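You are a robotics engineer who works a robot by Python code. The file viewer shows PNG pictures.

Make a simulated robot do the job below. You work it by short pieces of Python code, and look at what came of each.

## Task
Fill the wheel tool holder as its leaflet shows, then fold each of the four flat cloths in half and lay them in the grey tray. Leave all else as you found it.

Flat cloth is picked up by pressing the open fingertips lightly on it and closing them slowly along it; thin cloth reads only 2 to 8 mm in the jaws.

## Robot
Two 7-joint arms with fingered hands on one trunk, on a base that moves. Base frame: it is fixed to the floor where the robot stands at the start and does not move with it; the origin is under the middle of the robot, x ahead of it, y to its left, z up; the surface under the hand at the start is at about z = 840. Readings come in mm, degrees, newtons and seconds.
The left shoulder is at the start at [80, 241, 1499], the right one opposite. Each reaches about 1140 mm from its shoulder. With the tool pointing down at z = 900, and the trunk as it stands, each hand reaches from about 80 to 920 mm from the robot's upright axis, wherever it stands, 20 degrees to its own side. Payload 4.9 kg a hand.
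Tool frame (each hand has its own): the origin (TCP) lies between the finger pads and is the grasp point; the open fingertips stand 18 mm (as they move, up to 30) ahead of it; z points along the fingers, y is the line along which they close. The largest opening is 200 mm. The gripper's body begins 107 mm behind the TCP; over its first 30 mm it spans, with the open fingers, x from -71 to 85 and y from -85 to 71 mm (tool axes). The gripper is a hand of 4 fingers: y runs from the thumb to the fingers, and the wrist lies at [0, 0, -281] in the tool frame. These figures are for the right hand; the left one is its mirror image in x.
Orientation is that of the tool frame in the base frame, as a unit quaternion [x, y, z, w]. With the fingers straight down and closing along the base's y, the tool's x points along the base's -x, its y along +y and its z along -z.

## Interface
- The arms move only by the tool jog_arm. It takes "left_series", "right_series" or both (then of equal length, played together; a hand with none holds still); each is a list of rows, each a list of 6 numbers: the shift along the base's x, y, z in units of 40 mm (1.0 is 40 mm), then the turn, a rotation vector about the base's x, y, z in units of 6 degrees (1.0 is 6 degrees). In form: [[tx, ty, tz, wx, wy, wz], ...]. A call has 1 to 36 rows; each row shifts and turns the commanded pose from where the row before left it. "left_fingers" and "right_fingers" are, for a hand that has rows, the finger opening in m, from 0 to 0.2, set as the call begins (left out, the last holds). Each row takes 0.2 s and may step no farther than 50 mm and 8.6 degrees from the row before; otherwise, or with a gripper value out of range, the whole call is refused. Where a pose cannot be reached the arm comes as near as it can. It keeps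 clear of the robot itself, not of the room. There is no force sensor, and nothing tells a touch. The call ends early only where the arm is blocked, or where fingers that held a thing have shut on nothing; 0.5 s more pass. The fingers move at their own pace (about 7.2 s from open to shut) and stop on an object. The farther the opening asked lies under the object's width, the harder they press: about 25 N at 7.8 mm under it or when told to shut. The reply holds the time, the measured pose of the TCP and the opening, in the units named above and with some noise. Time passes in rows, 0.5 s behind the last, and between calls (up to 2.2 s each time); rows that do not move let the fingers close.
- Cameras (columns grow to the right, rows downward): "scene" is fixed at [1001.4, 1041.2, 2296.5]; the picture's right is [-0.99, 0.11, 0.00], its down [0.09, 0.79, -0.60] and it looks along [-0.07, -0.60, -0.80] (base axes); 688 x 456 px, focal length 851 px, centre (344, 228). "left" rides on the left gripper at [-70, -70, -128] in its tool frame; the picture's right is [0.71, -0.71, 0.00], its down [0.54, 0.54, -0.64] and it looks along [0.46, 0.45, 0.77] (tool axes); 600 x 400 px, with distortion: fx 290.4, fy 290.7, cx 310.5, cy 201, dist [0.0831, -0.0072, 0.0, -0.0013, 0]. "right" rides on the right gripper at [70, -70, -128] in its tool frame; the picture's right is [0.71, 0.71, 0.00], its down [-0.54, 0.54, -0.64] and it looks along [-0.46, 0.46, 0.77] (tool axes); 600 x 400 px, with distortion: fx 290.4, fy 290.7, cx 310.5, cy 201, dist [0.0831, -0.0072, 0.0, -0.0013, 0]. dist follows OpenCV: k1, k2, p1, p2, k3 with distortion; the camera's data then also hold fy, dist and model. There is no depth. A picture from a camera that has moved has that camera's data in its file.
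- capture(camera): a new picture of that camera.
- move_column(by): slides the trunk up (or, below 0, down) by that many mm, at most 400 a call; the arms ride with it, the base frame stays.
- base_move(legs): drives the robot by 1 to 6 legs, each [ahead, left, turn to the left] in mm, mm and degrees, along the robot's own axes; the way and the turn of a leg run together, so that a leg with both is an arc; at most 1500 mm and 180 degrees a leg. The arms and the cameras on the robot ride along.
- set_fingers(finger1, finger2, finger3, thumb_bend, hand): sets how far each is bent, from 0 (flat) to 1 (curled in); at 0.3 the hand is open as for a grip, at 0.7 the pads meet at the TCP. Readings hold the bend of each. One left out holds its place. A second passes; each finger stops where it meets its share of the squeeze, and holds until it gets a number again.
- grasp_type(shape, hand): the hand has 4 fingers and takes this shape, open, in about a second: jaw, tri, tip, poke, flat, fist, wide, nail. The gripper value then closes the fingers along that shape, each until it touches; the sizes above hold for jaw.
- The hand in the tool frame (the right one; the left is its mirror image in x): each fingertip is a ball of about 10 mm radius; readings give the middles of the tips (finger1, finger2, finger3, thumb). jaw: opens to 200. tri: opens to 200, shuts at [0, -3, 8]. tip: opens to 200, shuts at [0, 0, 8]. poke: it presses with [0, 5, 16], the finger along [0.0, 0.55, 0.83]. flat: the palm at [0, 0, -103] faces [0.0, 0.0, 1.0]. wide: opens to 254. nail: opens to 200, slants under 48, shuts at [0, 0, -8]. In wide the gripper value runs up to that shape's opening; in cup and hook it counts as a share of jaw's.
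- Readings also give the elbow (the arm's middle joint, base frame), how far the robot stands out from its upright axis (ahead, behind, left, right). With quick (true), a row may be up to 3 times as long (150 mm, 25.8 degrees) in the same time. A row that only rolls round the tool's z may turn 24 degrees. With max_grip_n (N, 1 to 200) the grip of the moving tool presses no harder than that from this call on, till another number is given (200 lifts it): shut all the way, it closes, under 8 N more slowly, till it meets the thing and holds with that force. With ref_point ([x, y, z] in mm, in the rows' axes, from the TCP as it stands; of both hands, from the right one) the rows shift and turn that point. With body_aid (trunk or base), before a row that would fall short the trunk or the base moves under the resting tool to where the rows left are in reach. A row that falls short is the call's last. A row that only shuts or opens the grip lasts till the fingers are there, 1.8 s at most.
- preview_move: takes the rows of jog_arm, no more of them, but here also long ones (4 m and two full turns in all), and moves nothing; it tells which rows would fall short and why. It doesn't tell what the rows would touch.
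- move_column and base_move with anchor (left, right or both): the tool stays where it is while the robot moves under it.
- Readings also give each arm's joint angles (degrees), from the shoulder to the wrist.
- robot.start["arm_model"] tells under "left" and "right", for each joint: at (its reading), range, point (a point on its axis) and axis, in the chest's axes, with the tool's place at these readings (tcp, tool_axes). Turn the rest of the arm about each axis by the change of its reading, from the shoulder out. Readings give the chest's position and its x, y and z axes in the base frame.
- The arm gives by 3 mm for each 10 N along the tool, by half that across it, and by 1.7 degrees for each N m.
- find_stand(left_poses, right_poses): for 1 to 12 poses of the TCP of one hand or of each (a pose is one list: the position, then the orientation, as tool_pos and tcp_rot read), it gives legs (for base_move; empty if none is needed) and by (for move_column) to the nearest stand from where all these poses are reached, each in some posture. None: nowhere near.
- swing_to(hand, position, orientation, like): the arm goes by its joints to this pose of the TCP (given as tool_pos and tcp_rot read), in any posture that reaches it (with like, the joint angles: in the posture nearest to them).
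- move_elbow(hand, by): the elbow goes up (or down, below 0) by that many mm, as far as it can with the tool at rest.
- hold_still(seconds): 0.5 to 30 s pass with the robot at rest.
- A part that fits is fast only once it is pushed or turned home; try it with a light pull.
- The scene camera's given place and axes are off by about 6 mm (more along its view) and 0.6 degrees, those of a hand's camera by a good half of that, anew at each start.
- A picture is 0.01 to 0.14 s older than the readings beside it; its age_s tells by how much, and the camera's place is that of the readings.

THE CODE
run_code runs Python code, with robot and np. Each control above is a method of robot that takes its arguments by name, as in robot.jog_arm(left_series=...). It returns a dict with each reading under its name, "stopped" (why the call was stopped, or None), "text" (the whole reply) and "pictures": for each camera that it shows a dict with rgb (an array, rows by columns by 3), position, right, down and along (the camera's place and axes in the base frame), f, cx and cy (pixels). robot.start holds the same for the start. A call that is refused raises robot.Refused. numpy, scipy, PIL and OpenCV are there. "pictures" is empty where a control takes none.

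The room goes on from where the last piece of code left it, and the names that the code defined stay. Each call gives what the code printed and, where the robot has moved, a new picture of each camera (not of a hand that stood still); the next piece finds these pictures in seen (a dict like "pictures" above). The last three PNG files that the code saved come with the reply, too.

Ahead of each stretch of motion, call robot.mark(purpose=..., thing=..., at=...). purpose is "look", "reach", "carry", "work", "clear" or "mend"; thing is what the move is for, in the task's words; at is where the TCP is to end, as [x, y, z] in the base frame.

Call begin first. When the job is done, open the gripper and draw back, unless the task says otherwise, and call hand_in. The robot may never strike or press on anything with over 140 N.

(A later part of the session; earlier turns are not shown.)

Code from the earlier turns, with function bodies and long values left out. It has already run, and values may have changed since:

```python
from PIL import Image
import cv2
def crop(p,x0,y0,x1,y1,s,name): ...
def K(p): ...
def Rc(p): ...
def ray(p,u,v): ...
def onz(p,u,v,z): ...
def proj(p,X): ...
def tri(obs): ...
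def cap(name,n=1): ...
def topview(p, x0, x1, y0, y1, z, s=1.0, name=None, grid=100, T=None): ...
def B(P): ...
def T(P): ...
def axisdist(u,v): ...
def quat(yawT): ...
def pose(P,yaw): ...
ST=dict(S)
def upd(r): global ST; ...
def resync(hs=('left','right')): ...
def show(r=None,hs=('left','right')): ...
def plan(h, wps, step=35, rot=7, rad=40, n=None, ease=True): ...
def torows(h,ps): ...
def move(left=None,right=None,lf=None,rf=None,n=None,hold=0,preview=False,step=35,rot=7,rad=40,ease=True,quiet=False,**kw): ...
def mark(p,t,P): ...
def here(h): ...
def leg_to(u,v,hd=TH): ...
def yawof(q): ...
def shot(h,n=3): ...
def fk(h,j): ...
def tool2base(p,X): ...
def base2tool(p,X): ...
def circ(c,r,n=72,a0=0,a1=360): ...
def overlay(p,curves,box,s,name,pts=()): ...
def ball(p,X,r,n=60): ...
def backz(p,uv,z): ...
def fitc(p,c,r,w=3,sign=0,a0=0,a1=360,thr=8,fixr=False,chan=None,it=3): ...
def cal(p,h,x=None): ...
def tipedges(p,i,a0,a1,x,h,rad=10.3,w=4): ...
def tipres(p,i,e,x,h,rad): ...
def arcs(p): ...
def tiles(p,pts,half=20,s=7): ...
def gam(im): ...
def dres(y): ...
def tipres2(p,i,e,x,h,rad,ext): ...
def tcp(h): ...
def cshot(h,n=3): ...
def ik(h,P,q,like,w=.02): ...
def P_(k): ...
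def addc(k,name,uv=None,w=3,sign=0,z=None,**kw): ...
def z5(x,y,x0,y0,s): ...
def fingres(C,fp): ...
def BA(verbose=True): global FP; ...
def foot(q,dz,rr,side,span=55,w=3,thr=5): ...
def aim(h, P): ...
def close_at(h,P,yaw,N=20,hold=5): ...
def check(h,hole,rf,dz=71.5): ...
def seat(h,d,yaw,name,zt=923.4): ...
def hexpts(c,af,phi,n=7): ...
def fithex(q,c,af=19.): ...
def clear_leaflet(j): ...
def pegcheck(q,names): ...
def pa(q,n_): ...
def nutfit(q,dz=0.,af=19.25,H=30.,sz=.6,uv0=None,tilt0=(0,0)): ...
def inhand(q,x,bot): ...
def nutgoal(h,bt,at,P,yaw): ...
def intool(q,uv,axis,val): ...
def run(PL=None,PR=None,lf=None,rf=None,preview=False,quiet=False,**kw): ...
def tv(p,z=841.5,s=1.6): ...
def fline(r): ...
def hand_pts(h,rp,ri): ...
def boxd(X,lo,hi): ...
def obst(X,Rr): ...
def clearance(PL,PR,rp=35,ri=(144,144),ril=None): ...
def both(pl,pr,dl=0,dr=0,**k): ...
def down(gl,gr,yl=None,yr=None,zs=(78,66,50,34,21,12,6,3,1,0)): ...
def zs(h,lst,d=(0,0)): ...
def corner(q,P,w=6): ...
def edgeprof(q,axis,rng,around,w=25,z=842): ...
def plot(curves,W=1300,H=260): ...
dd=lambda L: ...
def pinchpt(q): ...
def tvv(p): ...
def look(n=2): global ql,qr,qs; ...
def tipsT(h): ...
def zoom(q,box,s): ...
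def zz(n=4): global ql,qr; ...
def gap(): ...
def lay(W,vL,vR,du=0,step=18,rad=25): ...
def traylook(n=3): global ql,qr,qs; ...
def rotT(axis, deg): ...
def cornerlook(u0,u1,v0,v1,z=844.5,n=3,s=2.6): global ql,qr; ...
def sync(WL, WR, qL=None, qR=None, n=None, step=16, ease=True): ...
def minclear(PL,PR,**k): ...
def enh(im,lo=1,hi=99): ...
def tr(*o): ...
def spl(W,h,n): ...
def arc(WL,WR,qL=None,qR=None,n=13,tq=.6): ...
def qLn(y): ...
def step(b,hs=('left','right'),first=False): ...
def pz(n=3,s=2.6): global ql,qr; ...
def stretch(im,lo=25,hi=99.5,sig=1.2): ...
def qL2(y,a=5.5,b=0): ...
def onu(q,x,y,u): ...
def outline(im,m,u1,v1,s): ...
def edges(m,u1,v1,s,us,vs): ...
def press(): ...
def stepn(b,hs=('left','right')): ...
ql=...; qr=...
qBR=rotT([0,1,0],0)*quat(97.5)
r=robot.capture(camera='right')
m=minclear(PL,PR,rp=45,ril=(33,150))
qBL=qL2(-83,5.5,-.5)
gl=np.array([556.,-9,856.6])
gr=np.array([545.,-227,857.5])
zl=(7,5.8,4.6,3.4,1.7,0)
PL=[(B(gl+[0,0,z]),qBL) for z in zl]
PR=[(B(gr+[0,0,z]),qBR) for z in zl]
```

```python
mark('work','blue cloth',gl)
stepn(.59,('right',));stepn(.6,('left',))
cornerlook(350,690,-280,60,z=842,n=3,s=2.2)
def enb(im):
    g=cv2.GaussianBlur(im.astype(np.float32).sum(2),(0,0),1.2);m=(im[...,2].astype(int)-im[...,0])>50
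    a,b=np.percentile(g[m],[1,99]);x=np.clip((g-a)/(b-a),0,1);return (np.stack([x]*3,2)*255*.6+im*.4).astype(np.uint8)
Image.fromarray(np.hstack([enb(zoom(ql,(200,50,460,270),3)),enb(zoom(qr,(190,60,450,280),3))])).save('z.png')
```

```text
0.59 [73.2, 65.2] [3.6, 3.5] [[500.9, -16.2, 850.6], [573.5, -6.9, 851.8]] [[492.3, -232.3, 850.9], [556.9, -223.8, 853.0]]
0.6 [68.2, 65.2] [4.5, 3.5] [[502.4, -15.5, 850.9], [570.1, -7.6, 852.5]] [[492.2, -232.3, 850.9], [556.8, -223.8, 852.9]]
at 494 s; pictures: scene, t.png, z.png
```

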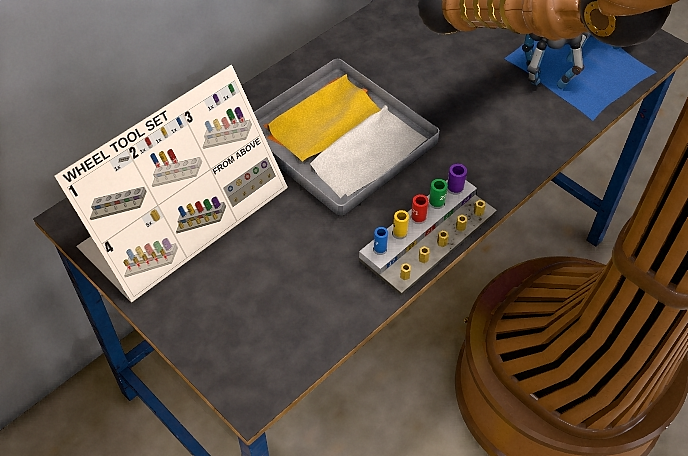

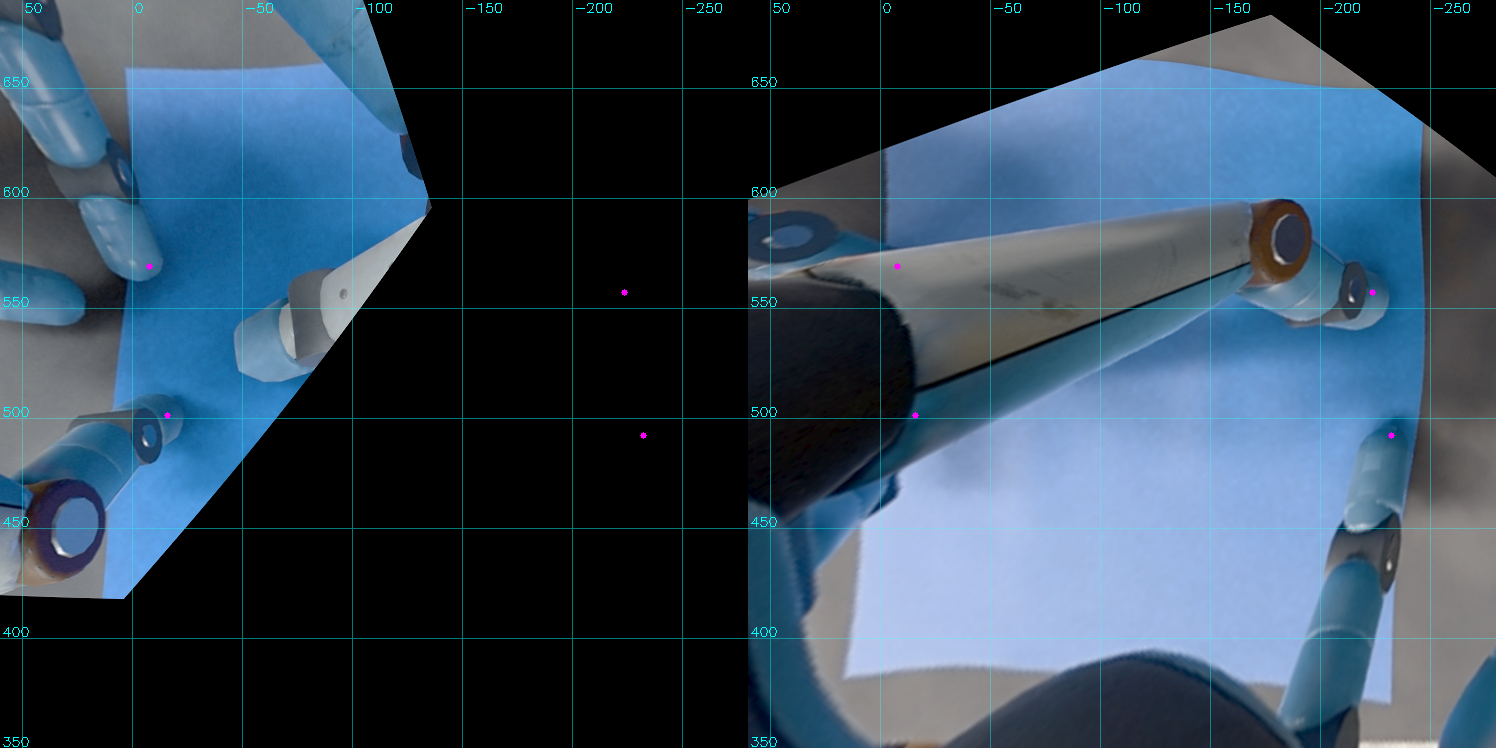

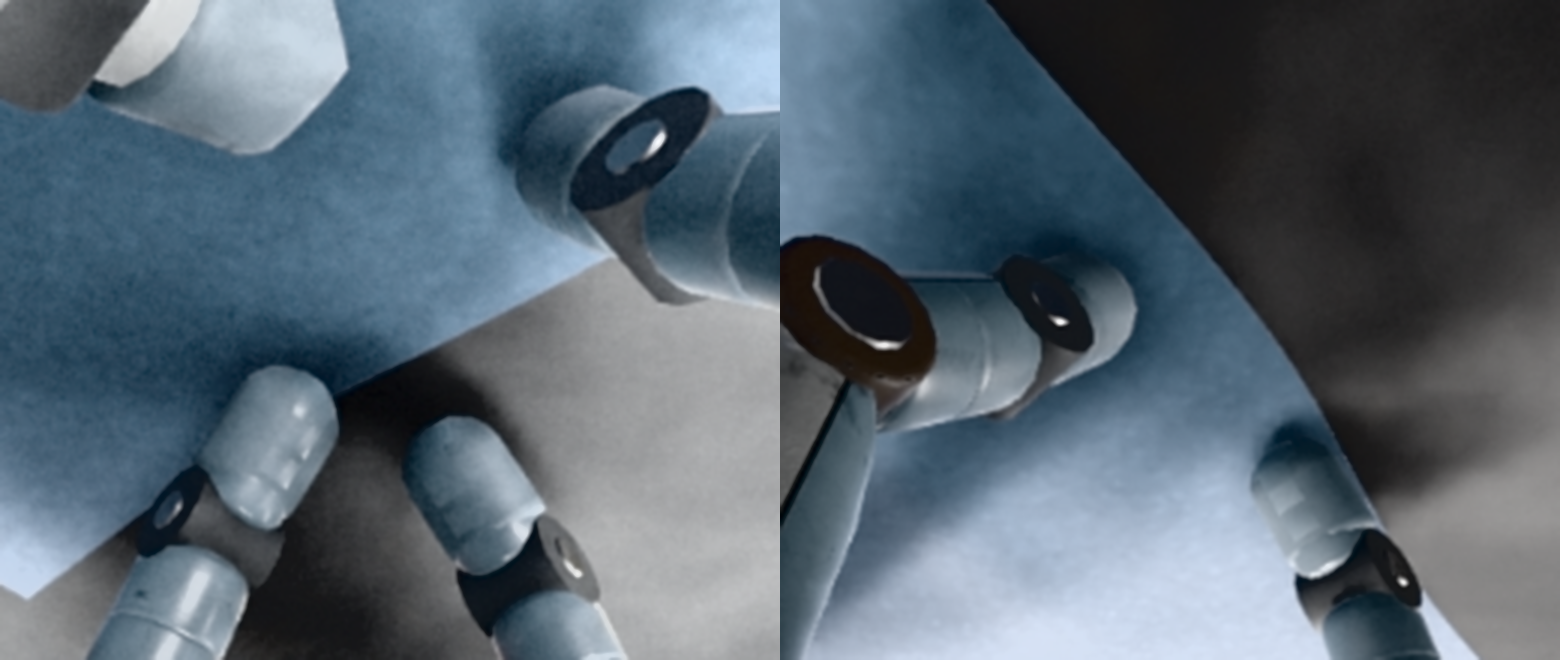

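```python
run(zs('left',[.5,1.]),zs('right',[.6,1.2]),quiet=True)
print(gap(),press(),tipsT('left')[[3,1]].tolist(),tipsT('right')[[1,3]].tolist(),ST['left_bend'],ST['right_bend'])
cornerlook(350,690,-280,60,z=842,n=3,s=2.2)
Image.fromarray(np.hstack([enb(zoom(ql,(200,50,460,270),3)),enb(zoom(qr,(190,60,450,280),3))])).save('z.png')
```

```text
[67.4, 65.2] [3.7, 2.8] [[503.0, -15.0, 850.6], [570.0, -7.2, 852.1]] [[492.6, -232.0, 851.4], [557.2, -223.5, 853.5]] [0.0, 0.68, 0.61, 0.55] [0.0, 0.53, 0.0, 0.68]
at 495 s; pictures: scene, t.png, z.png
```

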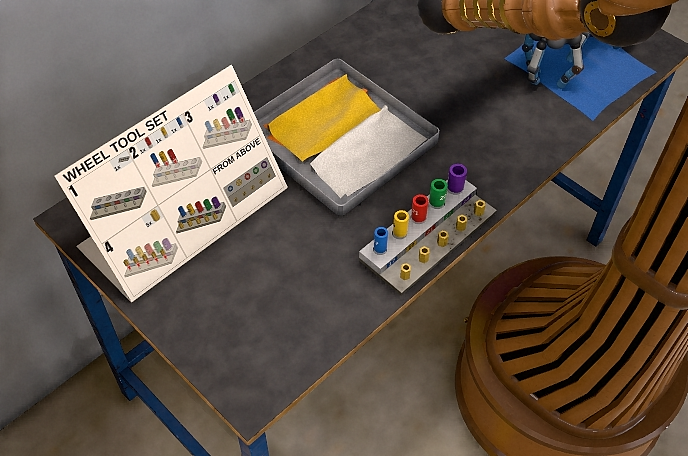

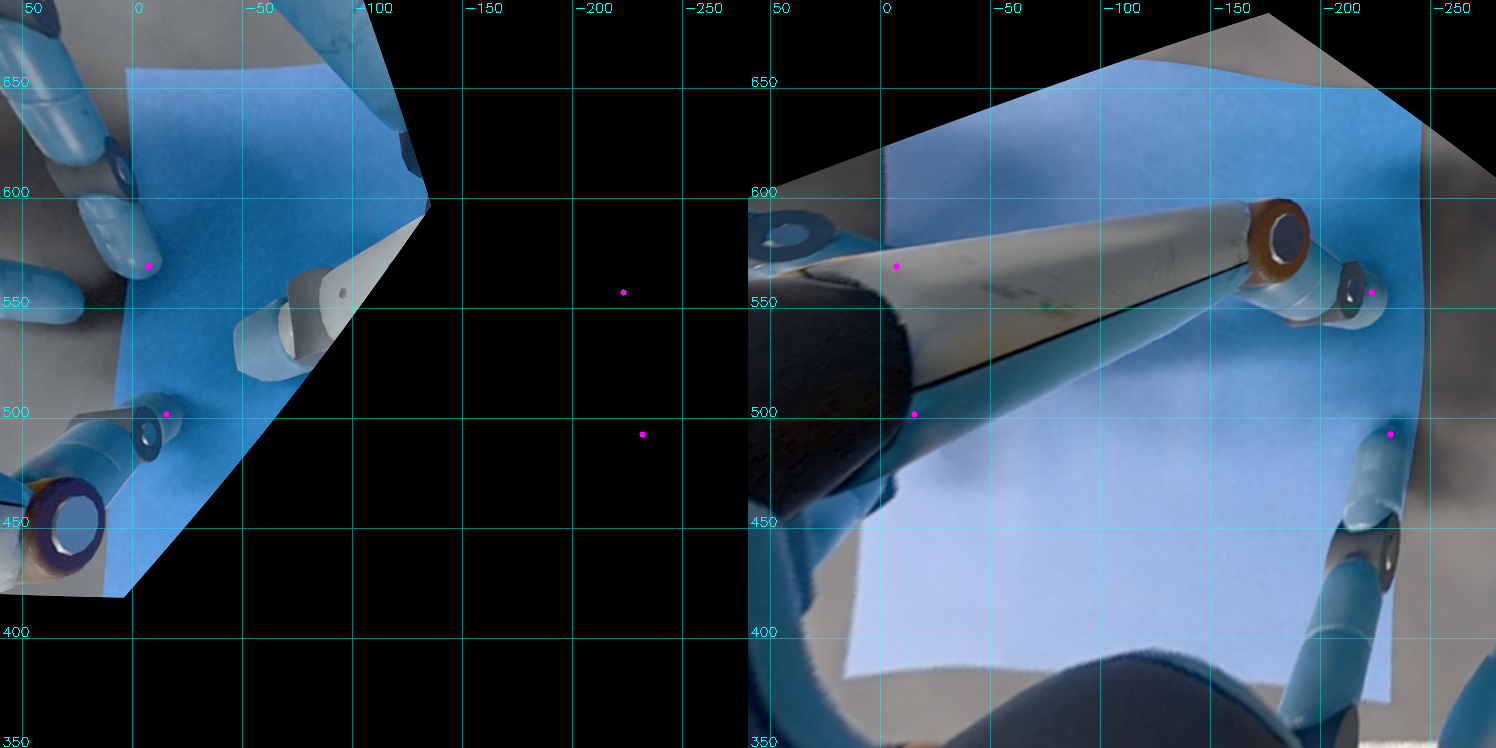

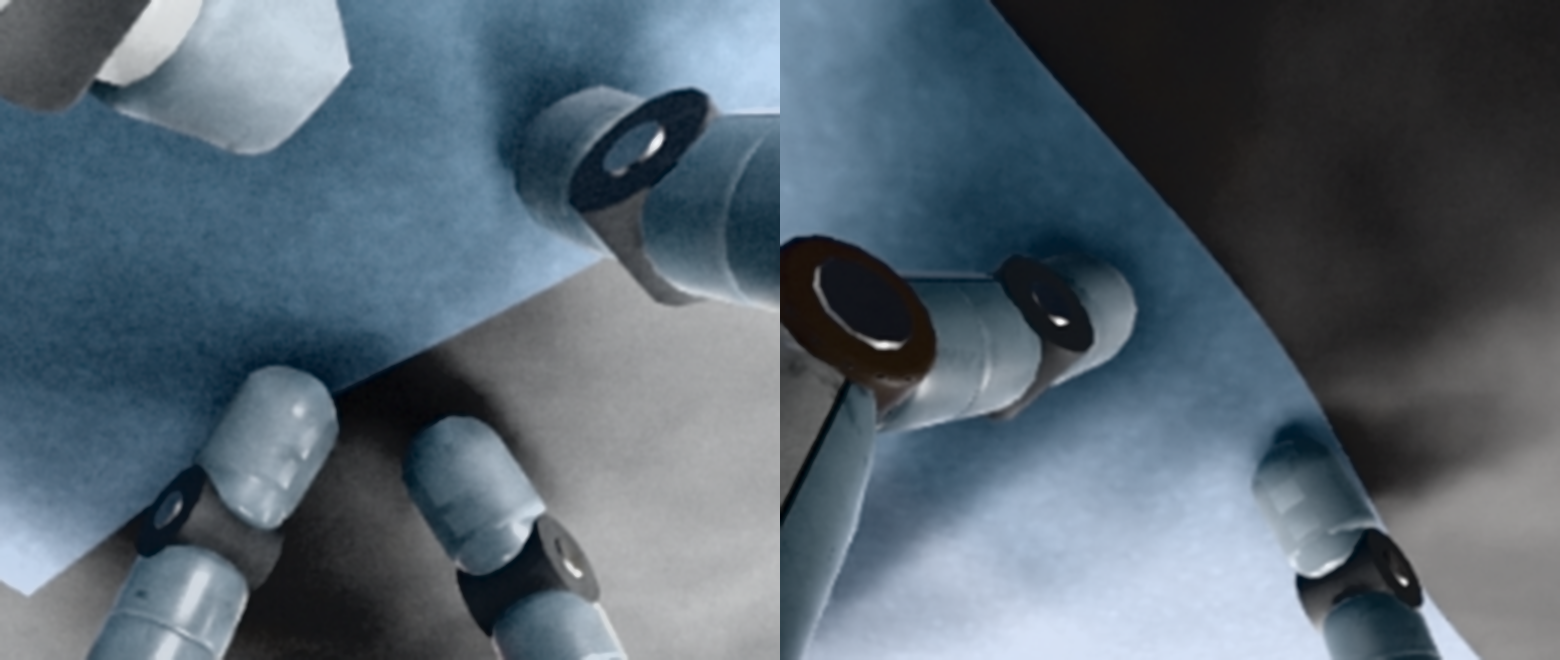

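```python
stepn(.625,('left',))
print(ST['left_bend'],ST['right_bend'])
cornerlook(350,690,-280,60,z=842,n=3,s=2.2)
Image.fromarray(np.hstack([enb(zoom(ql,(200,50,460,270),3)),enb(zoom(qr,(190,60,450,280),3))])).save('z.png')
```

```text
0.625 [62.9, 65.2] [4.9, 3.1] [[506.4, -14.3, 851.0], [568.9, -7.5, 853.3]] [[492.2, -231.8, 851.7], [556.8, -223.3, 853.8]]
[0.0, 0.68, 0.61, 0.58] [0.0, 0.53, 0.0, 0.68]
at 495 s; pictures: scene, t.png, z.png
```

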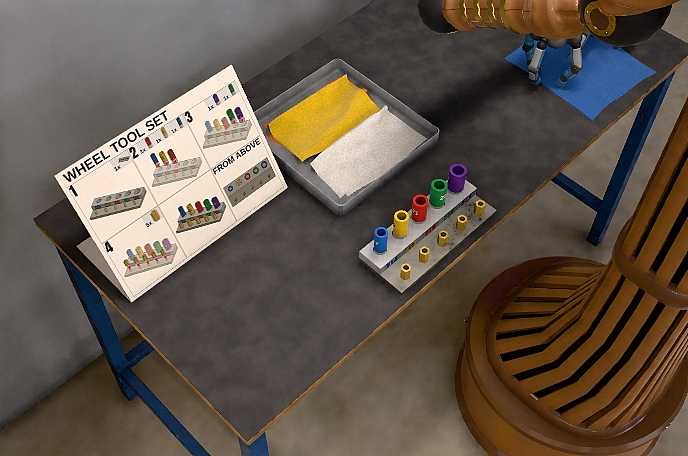

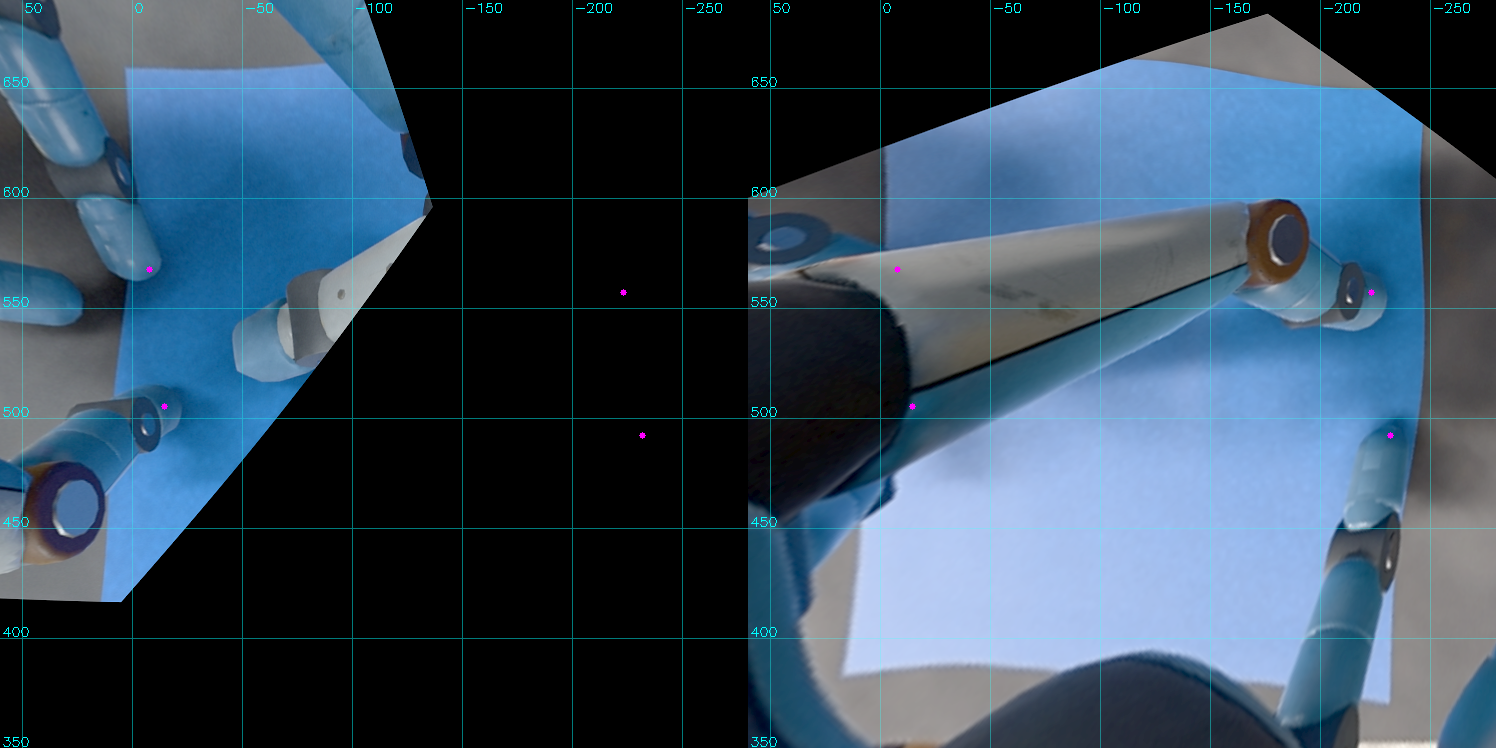

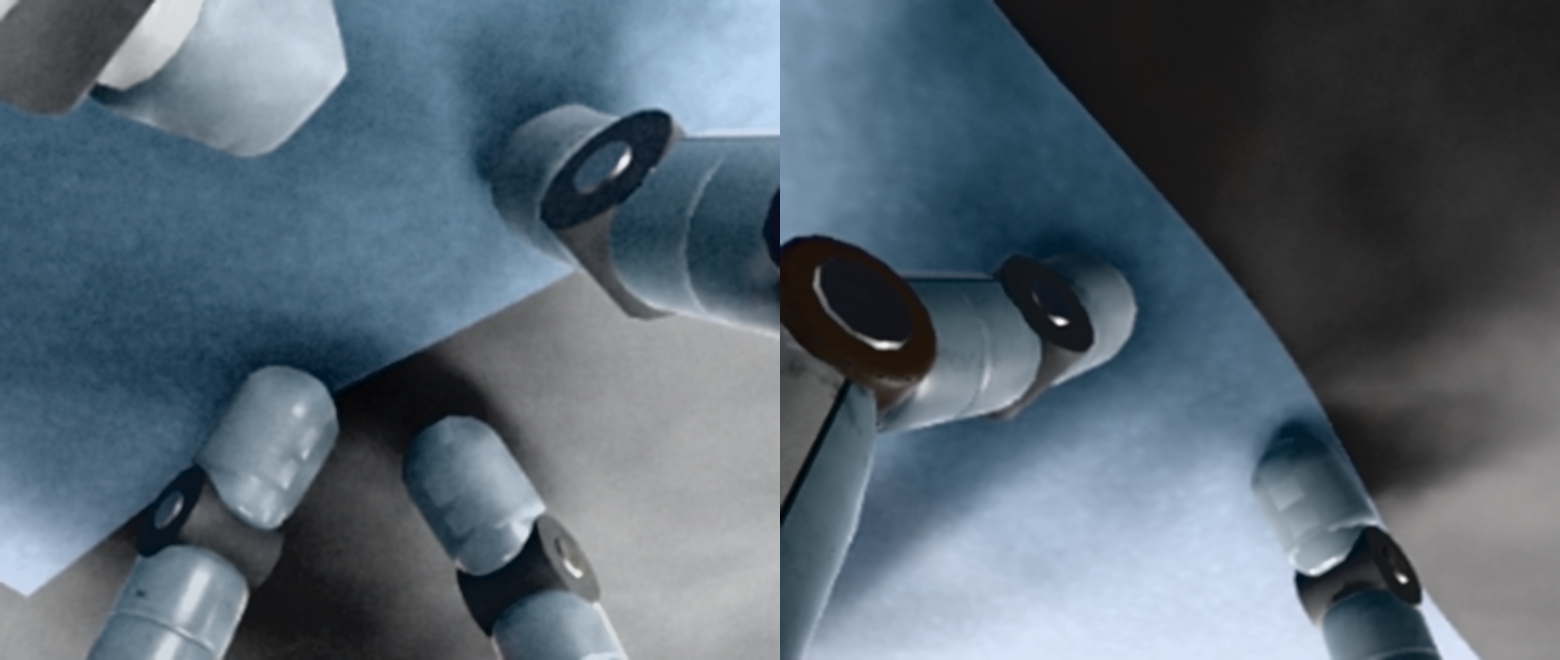

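```python
run(zs('left',[.8,1.6,2.2]),zs('right',[.6,1.2,1.7]),quiet=True)
print(gap(),press(),tipsT('left')[[3,1]].tolist(),tipsT('right')[[1,3]].tolist(),ST['left_bend'],ST['right_bend'])
cornerlook(350,690,-280,60,z=842,n=3,s=2.2)
Image.fromarray(np.hstack([enb(zoom(ql,(200,50,460,270),3)),enb(zoom(qr,(190,60,450,280),3))])).save('z.png')
```

```text
[58.9, 65.7] [3.1, 2.1] [[512.1, -14.7, 851.8], [570.4, -7.5, 853.8]] [[492.7, -231.7, 850.9], [557.9, -223.5, 854.5]] [0.0, 0.68, 0.61, 0.59] [0.0, 0.53, 0.0, 0.68]
at 496 s; pictures: scene, t.png, z.png
```

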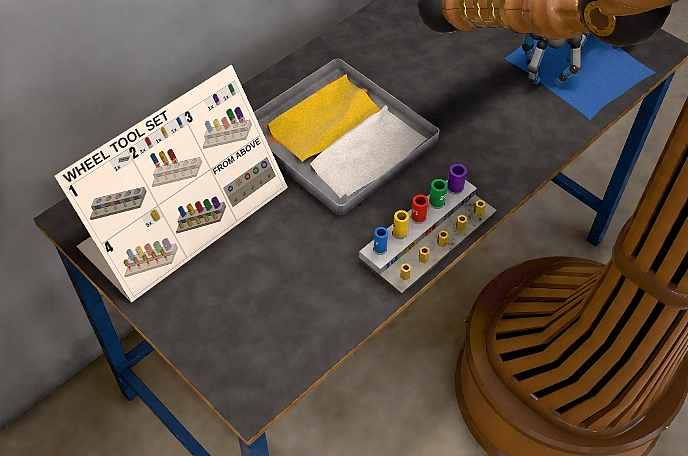

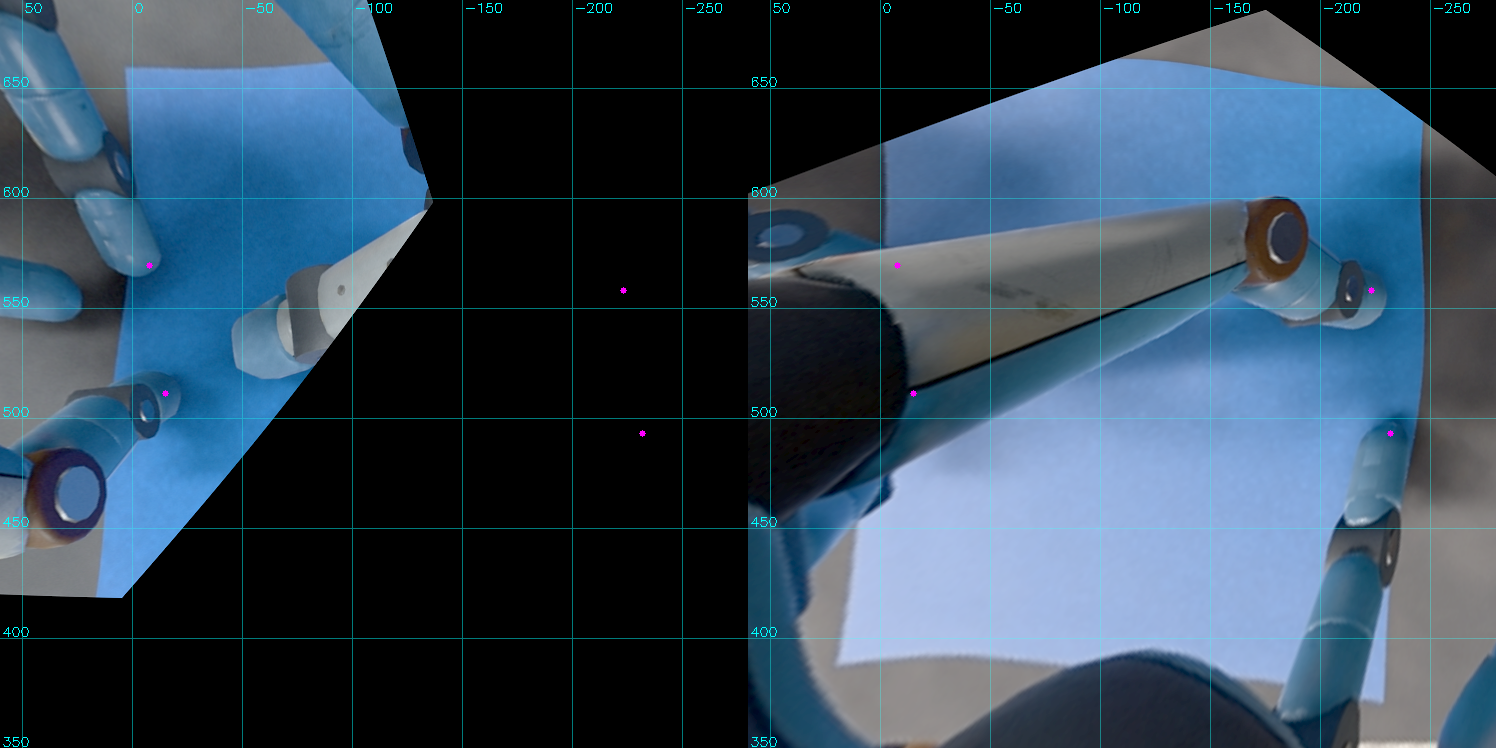

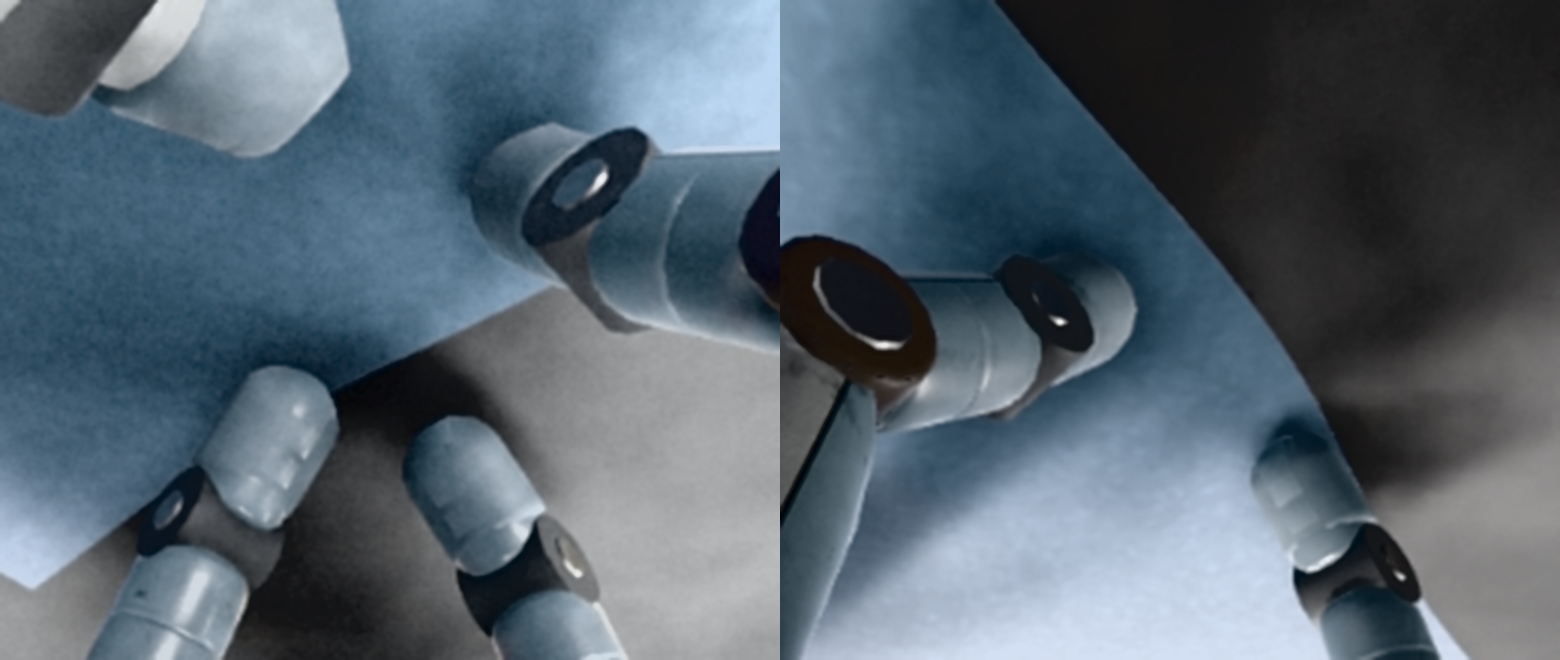

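```python
run(zs('left',[.5,1.0]),zs('right',[.6,1.2]),quiet=True)
print(gap(),press(),tipsT('left')[[3,1]].tolist(),tipsT('right')[[1,3]].tolist(),ST['left_bend'],ST['right_bend'])
cornerlook(350,690,-280,60,z=842,n=3,s=2.2)
Image.fromarray(np.hstack([enb(zoom(ql,(200,50,460,270),3)),enb(zoom(qr,(190,60,450,280),3))])).save('z.png')
```

```text
[49.1, 65.0] [2.5, 1.6] [[522.3, -13.3, 851.2], [570.9, -7.4, 854.3]] [[493.8, -232.8, 851.3], [558.0, -223.4, 855.3]] [0.0, 0.68, 0.61, 0.63] [0.0, 0.53, 0.0, 0.68]
at 498 s; pictures: scene, left, t.png, z.png
```

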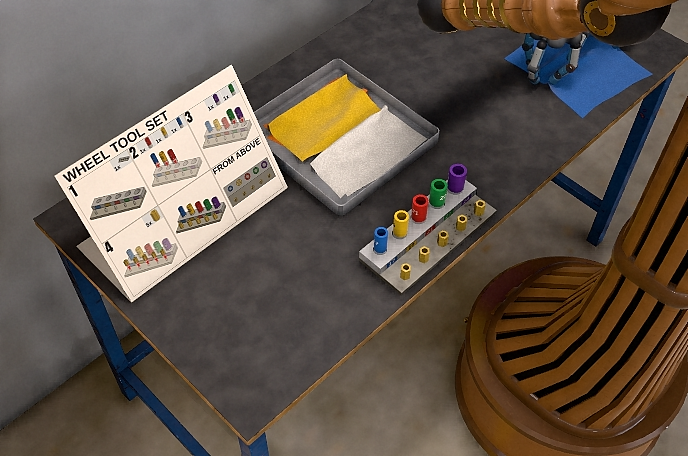

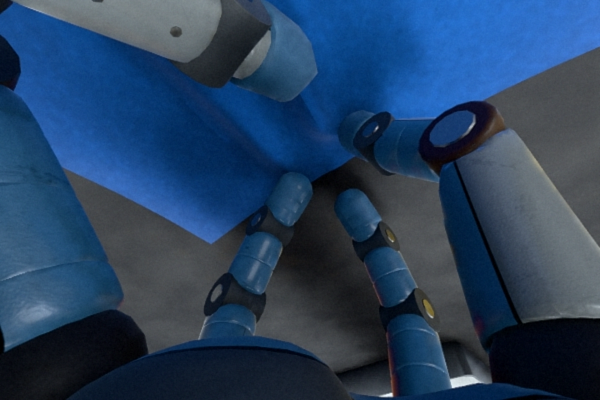

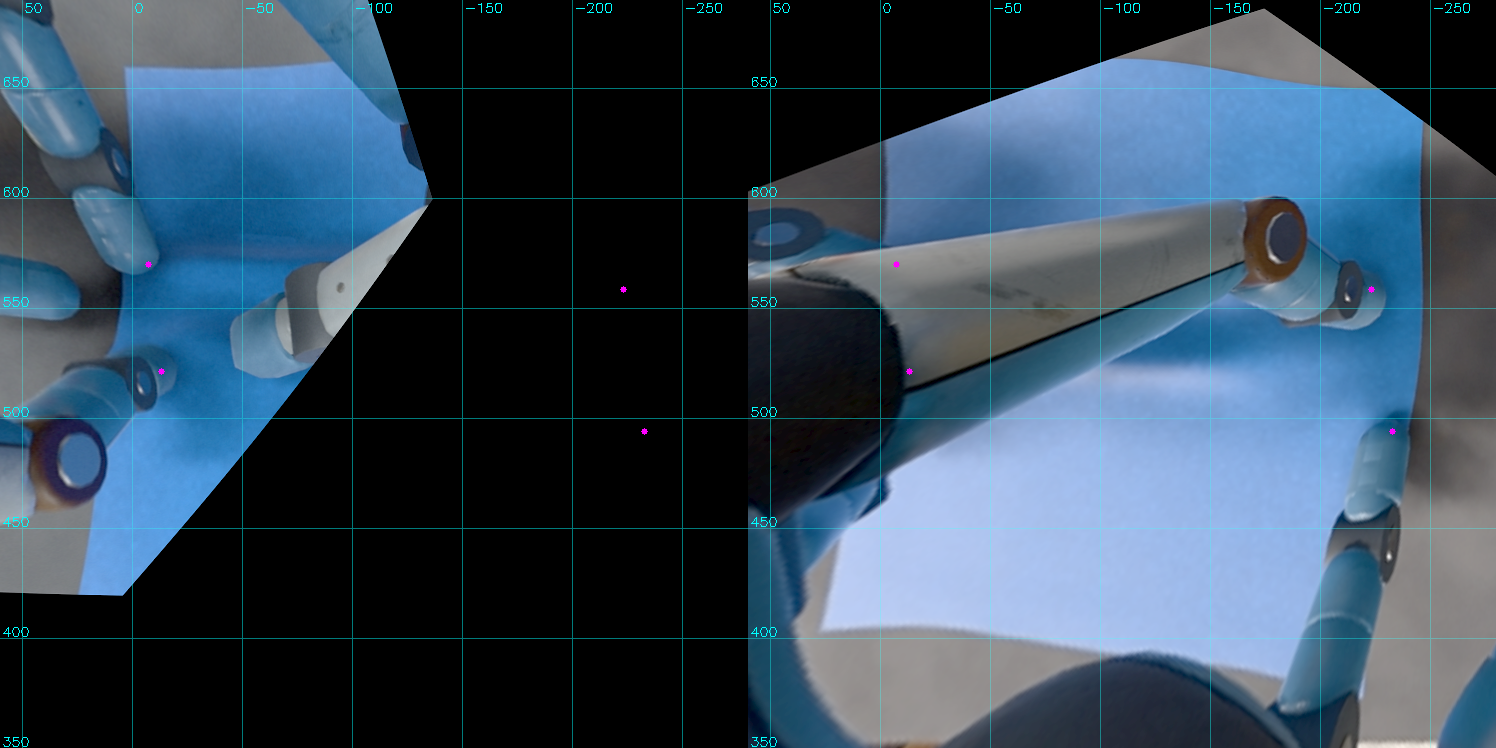

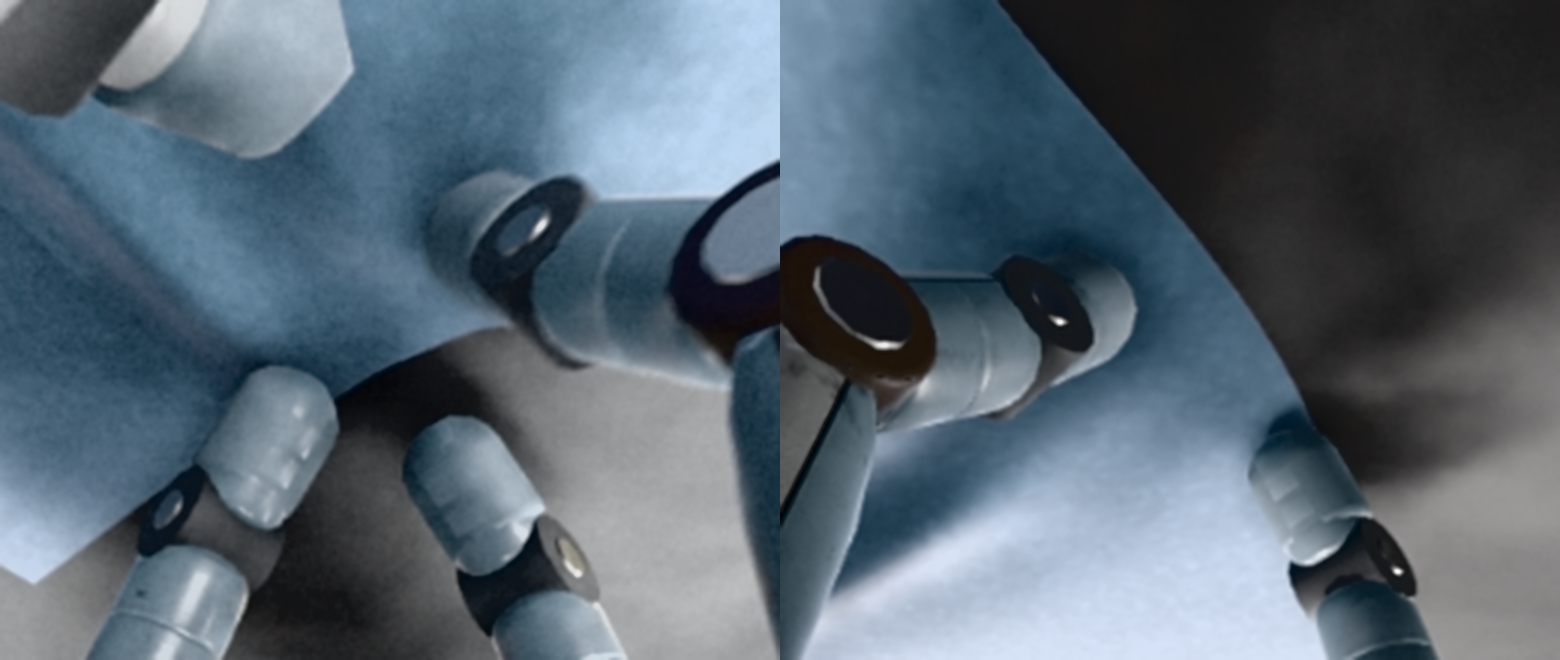

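```python
cornerlook(350,690,-280,60,z=842,n=6,s=2.2)
Image.fromarray(np.hstack([enb(zoom(ql,(170,40,430,260),3)),enb(zoom(qr,(150,60,410,280),3))])).save('z.png')
qs=cshot('scene',8);Image.fromarray(enb(zoom(qs,(495,20,665,130),7))).save('s.png')
```

```text
at 498 s; pictures: t.png, z.png, s.png
```

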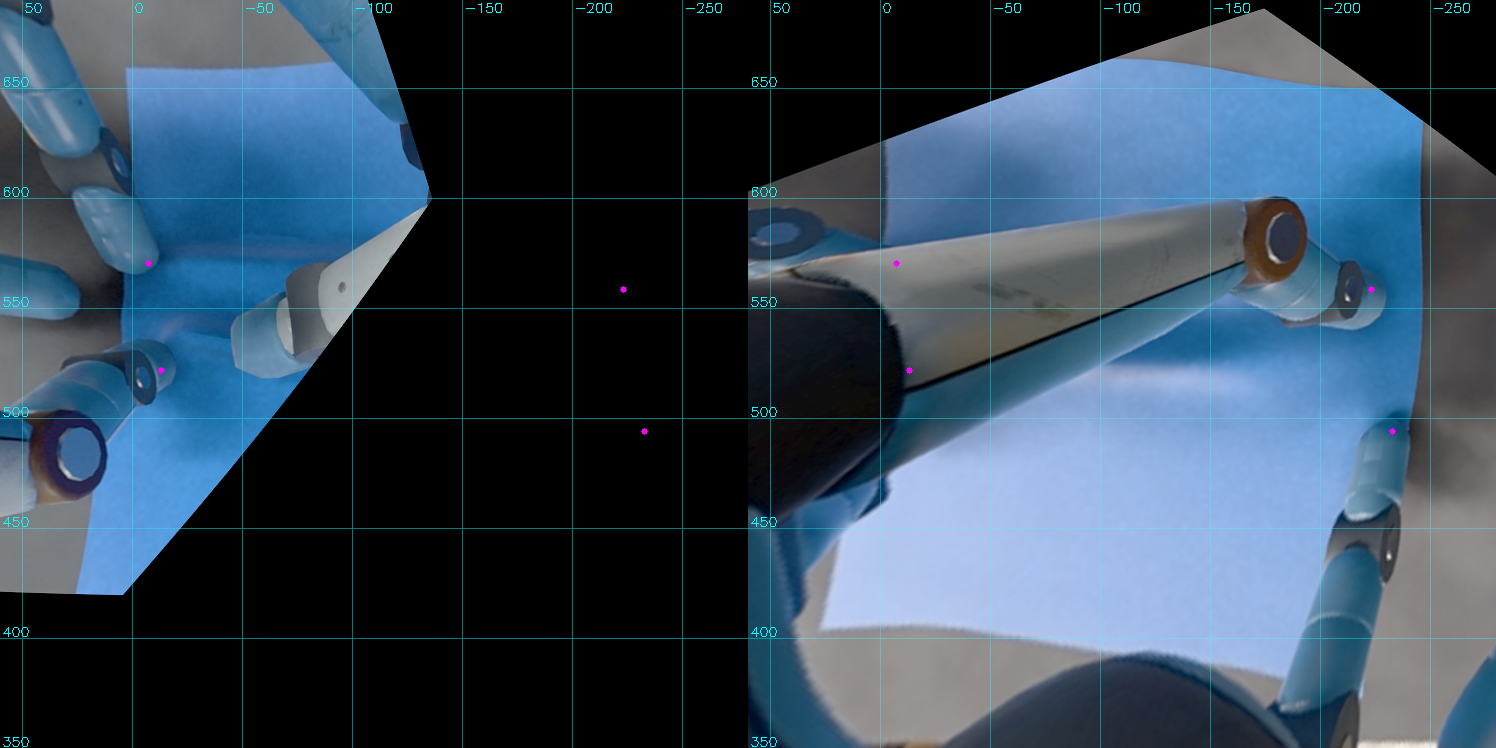

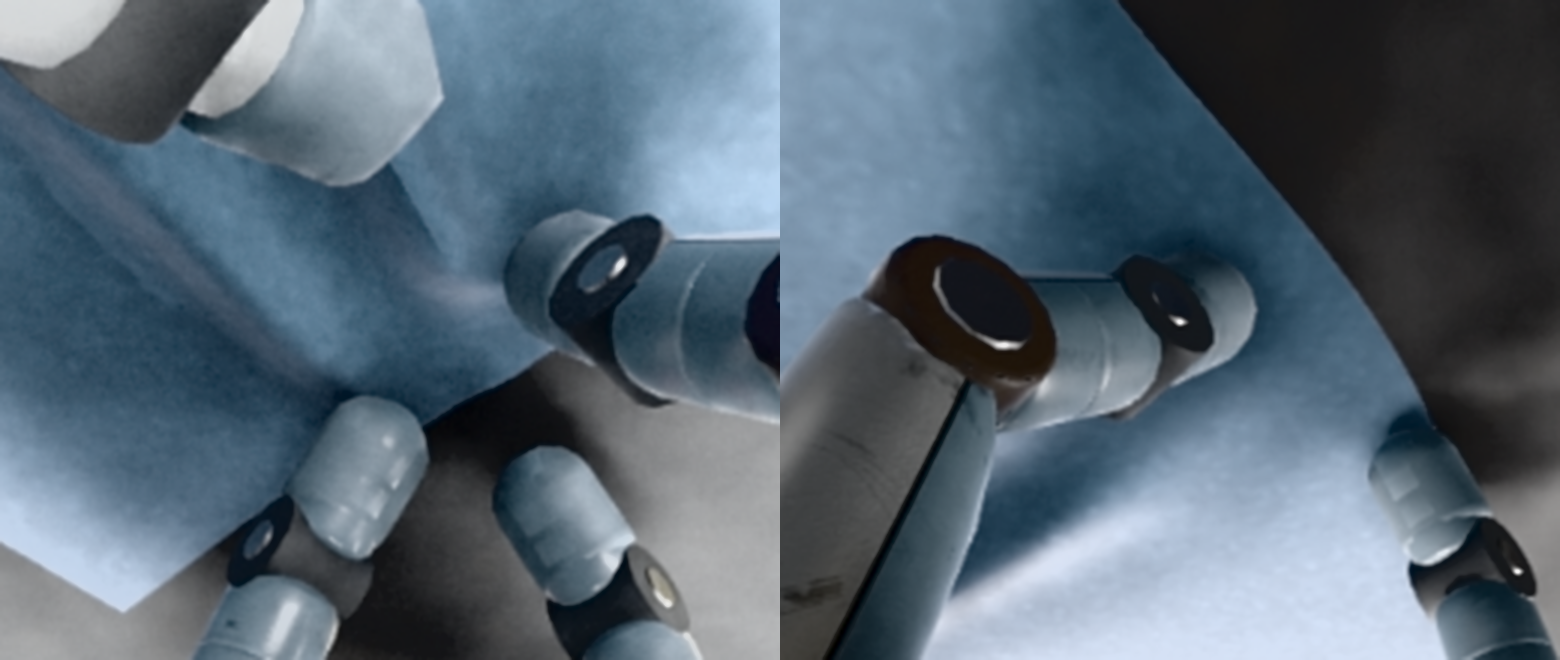

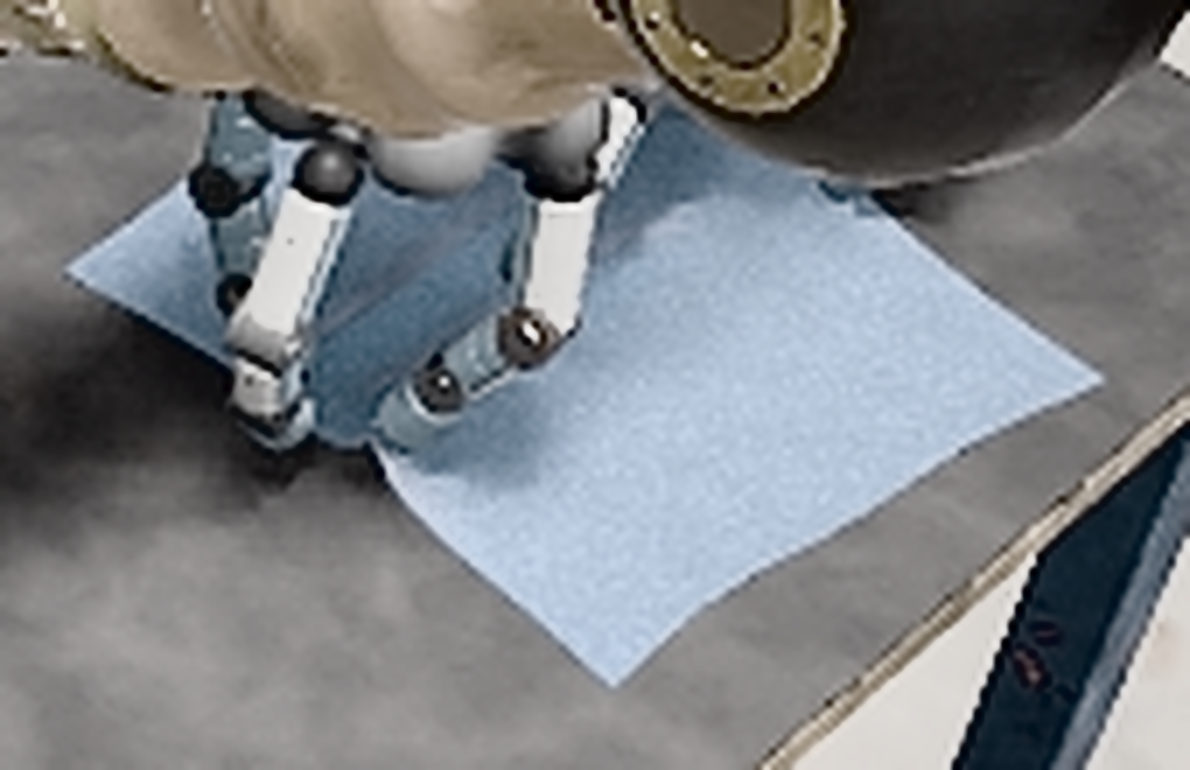

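```python
mark('mend','blue cloth',[531,-6,858])
upd(robot.set_fingers(finger2=.527,hand='right'))
qBL=qL2(-83,5.5,0);l0=here('left');r0=here('right');print(l0,r0)
PL=[(B(np.array(p,float)),qBL) for p in ([556,-9,866],[550,-8,871],[538,-6,871],[531,-5,866],[530,-5,863])]
PR=[(B(np.array(p,float)),qBR) for p in ([545,-227,866],[539,-226,871],[527,-224,871],[520,-223,866],[519,-223,863])]
m=minclear(PL,PR,rp=45,ril=(33,150))
if m>=3:
    run(PL,PR,quiet=True)
    print(gap(),press(),tipsT('left')[[3,1]].tolist(),tipsT('right')[[1,3]].tolist(),ST['left_bend'],ST['right_bend'])
    cornerlook(350,690,-280,60,z=842,n=4,s=2.2)
    Image.fromarray(np.hstack([enb(zoom(ql,(170,40,430,260),3)),enb(zoom(qr,(150,60,410,280),3))])).save('z.png')
```

```text
[556.   -9.  860.8] [ 545.  -227.   861.6]
{'hands': (15, 4)}
[44.4, 69.4] [0.7, 0.5] [[503.5, -7.4, 852.8], [547.6, -2.4, 854.7]] [[464.3, -227.5, 854.4], [533.2, -219.4, 855.7]] [0.0, 0.68, 0.61, 0.65] [0.0, 0.52, 0.0, 0.68]
at 500 s; pictures: scene, right, left, t.png, z.png
```

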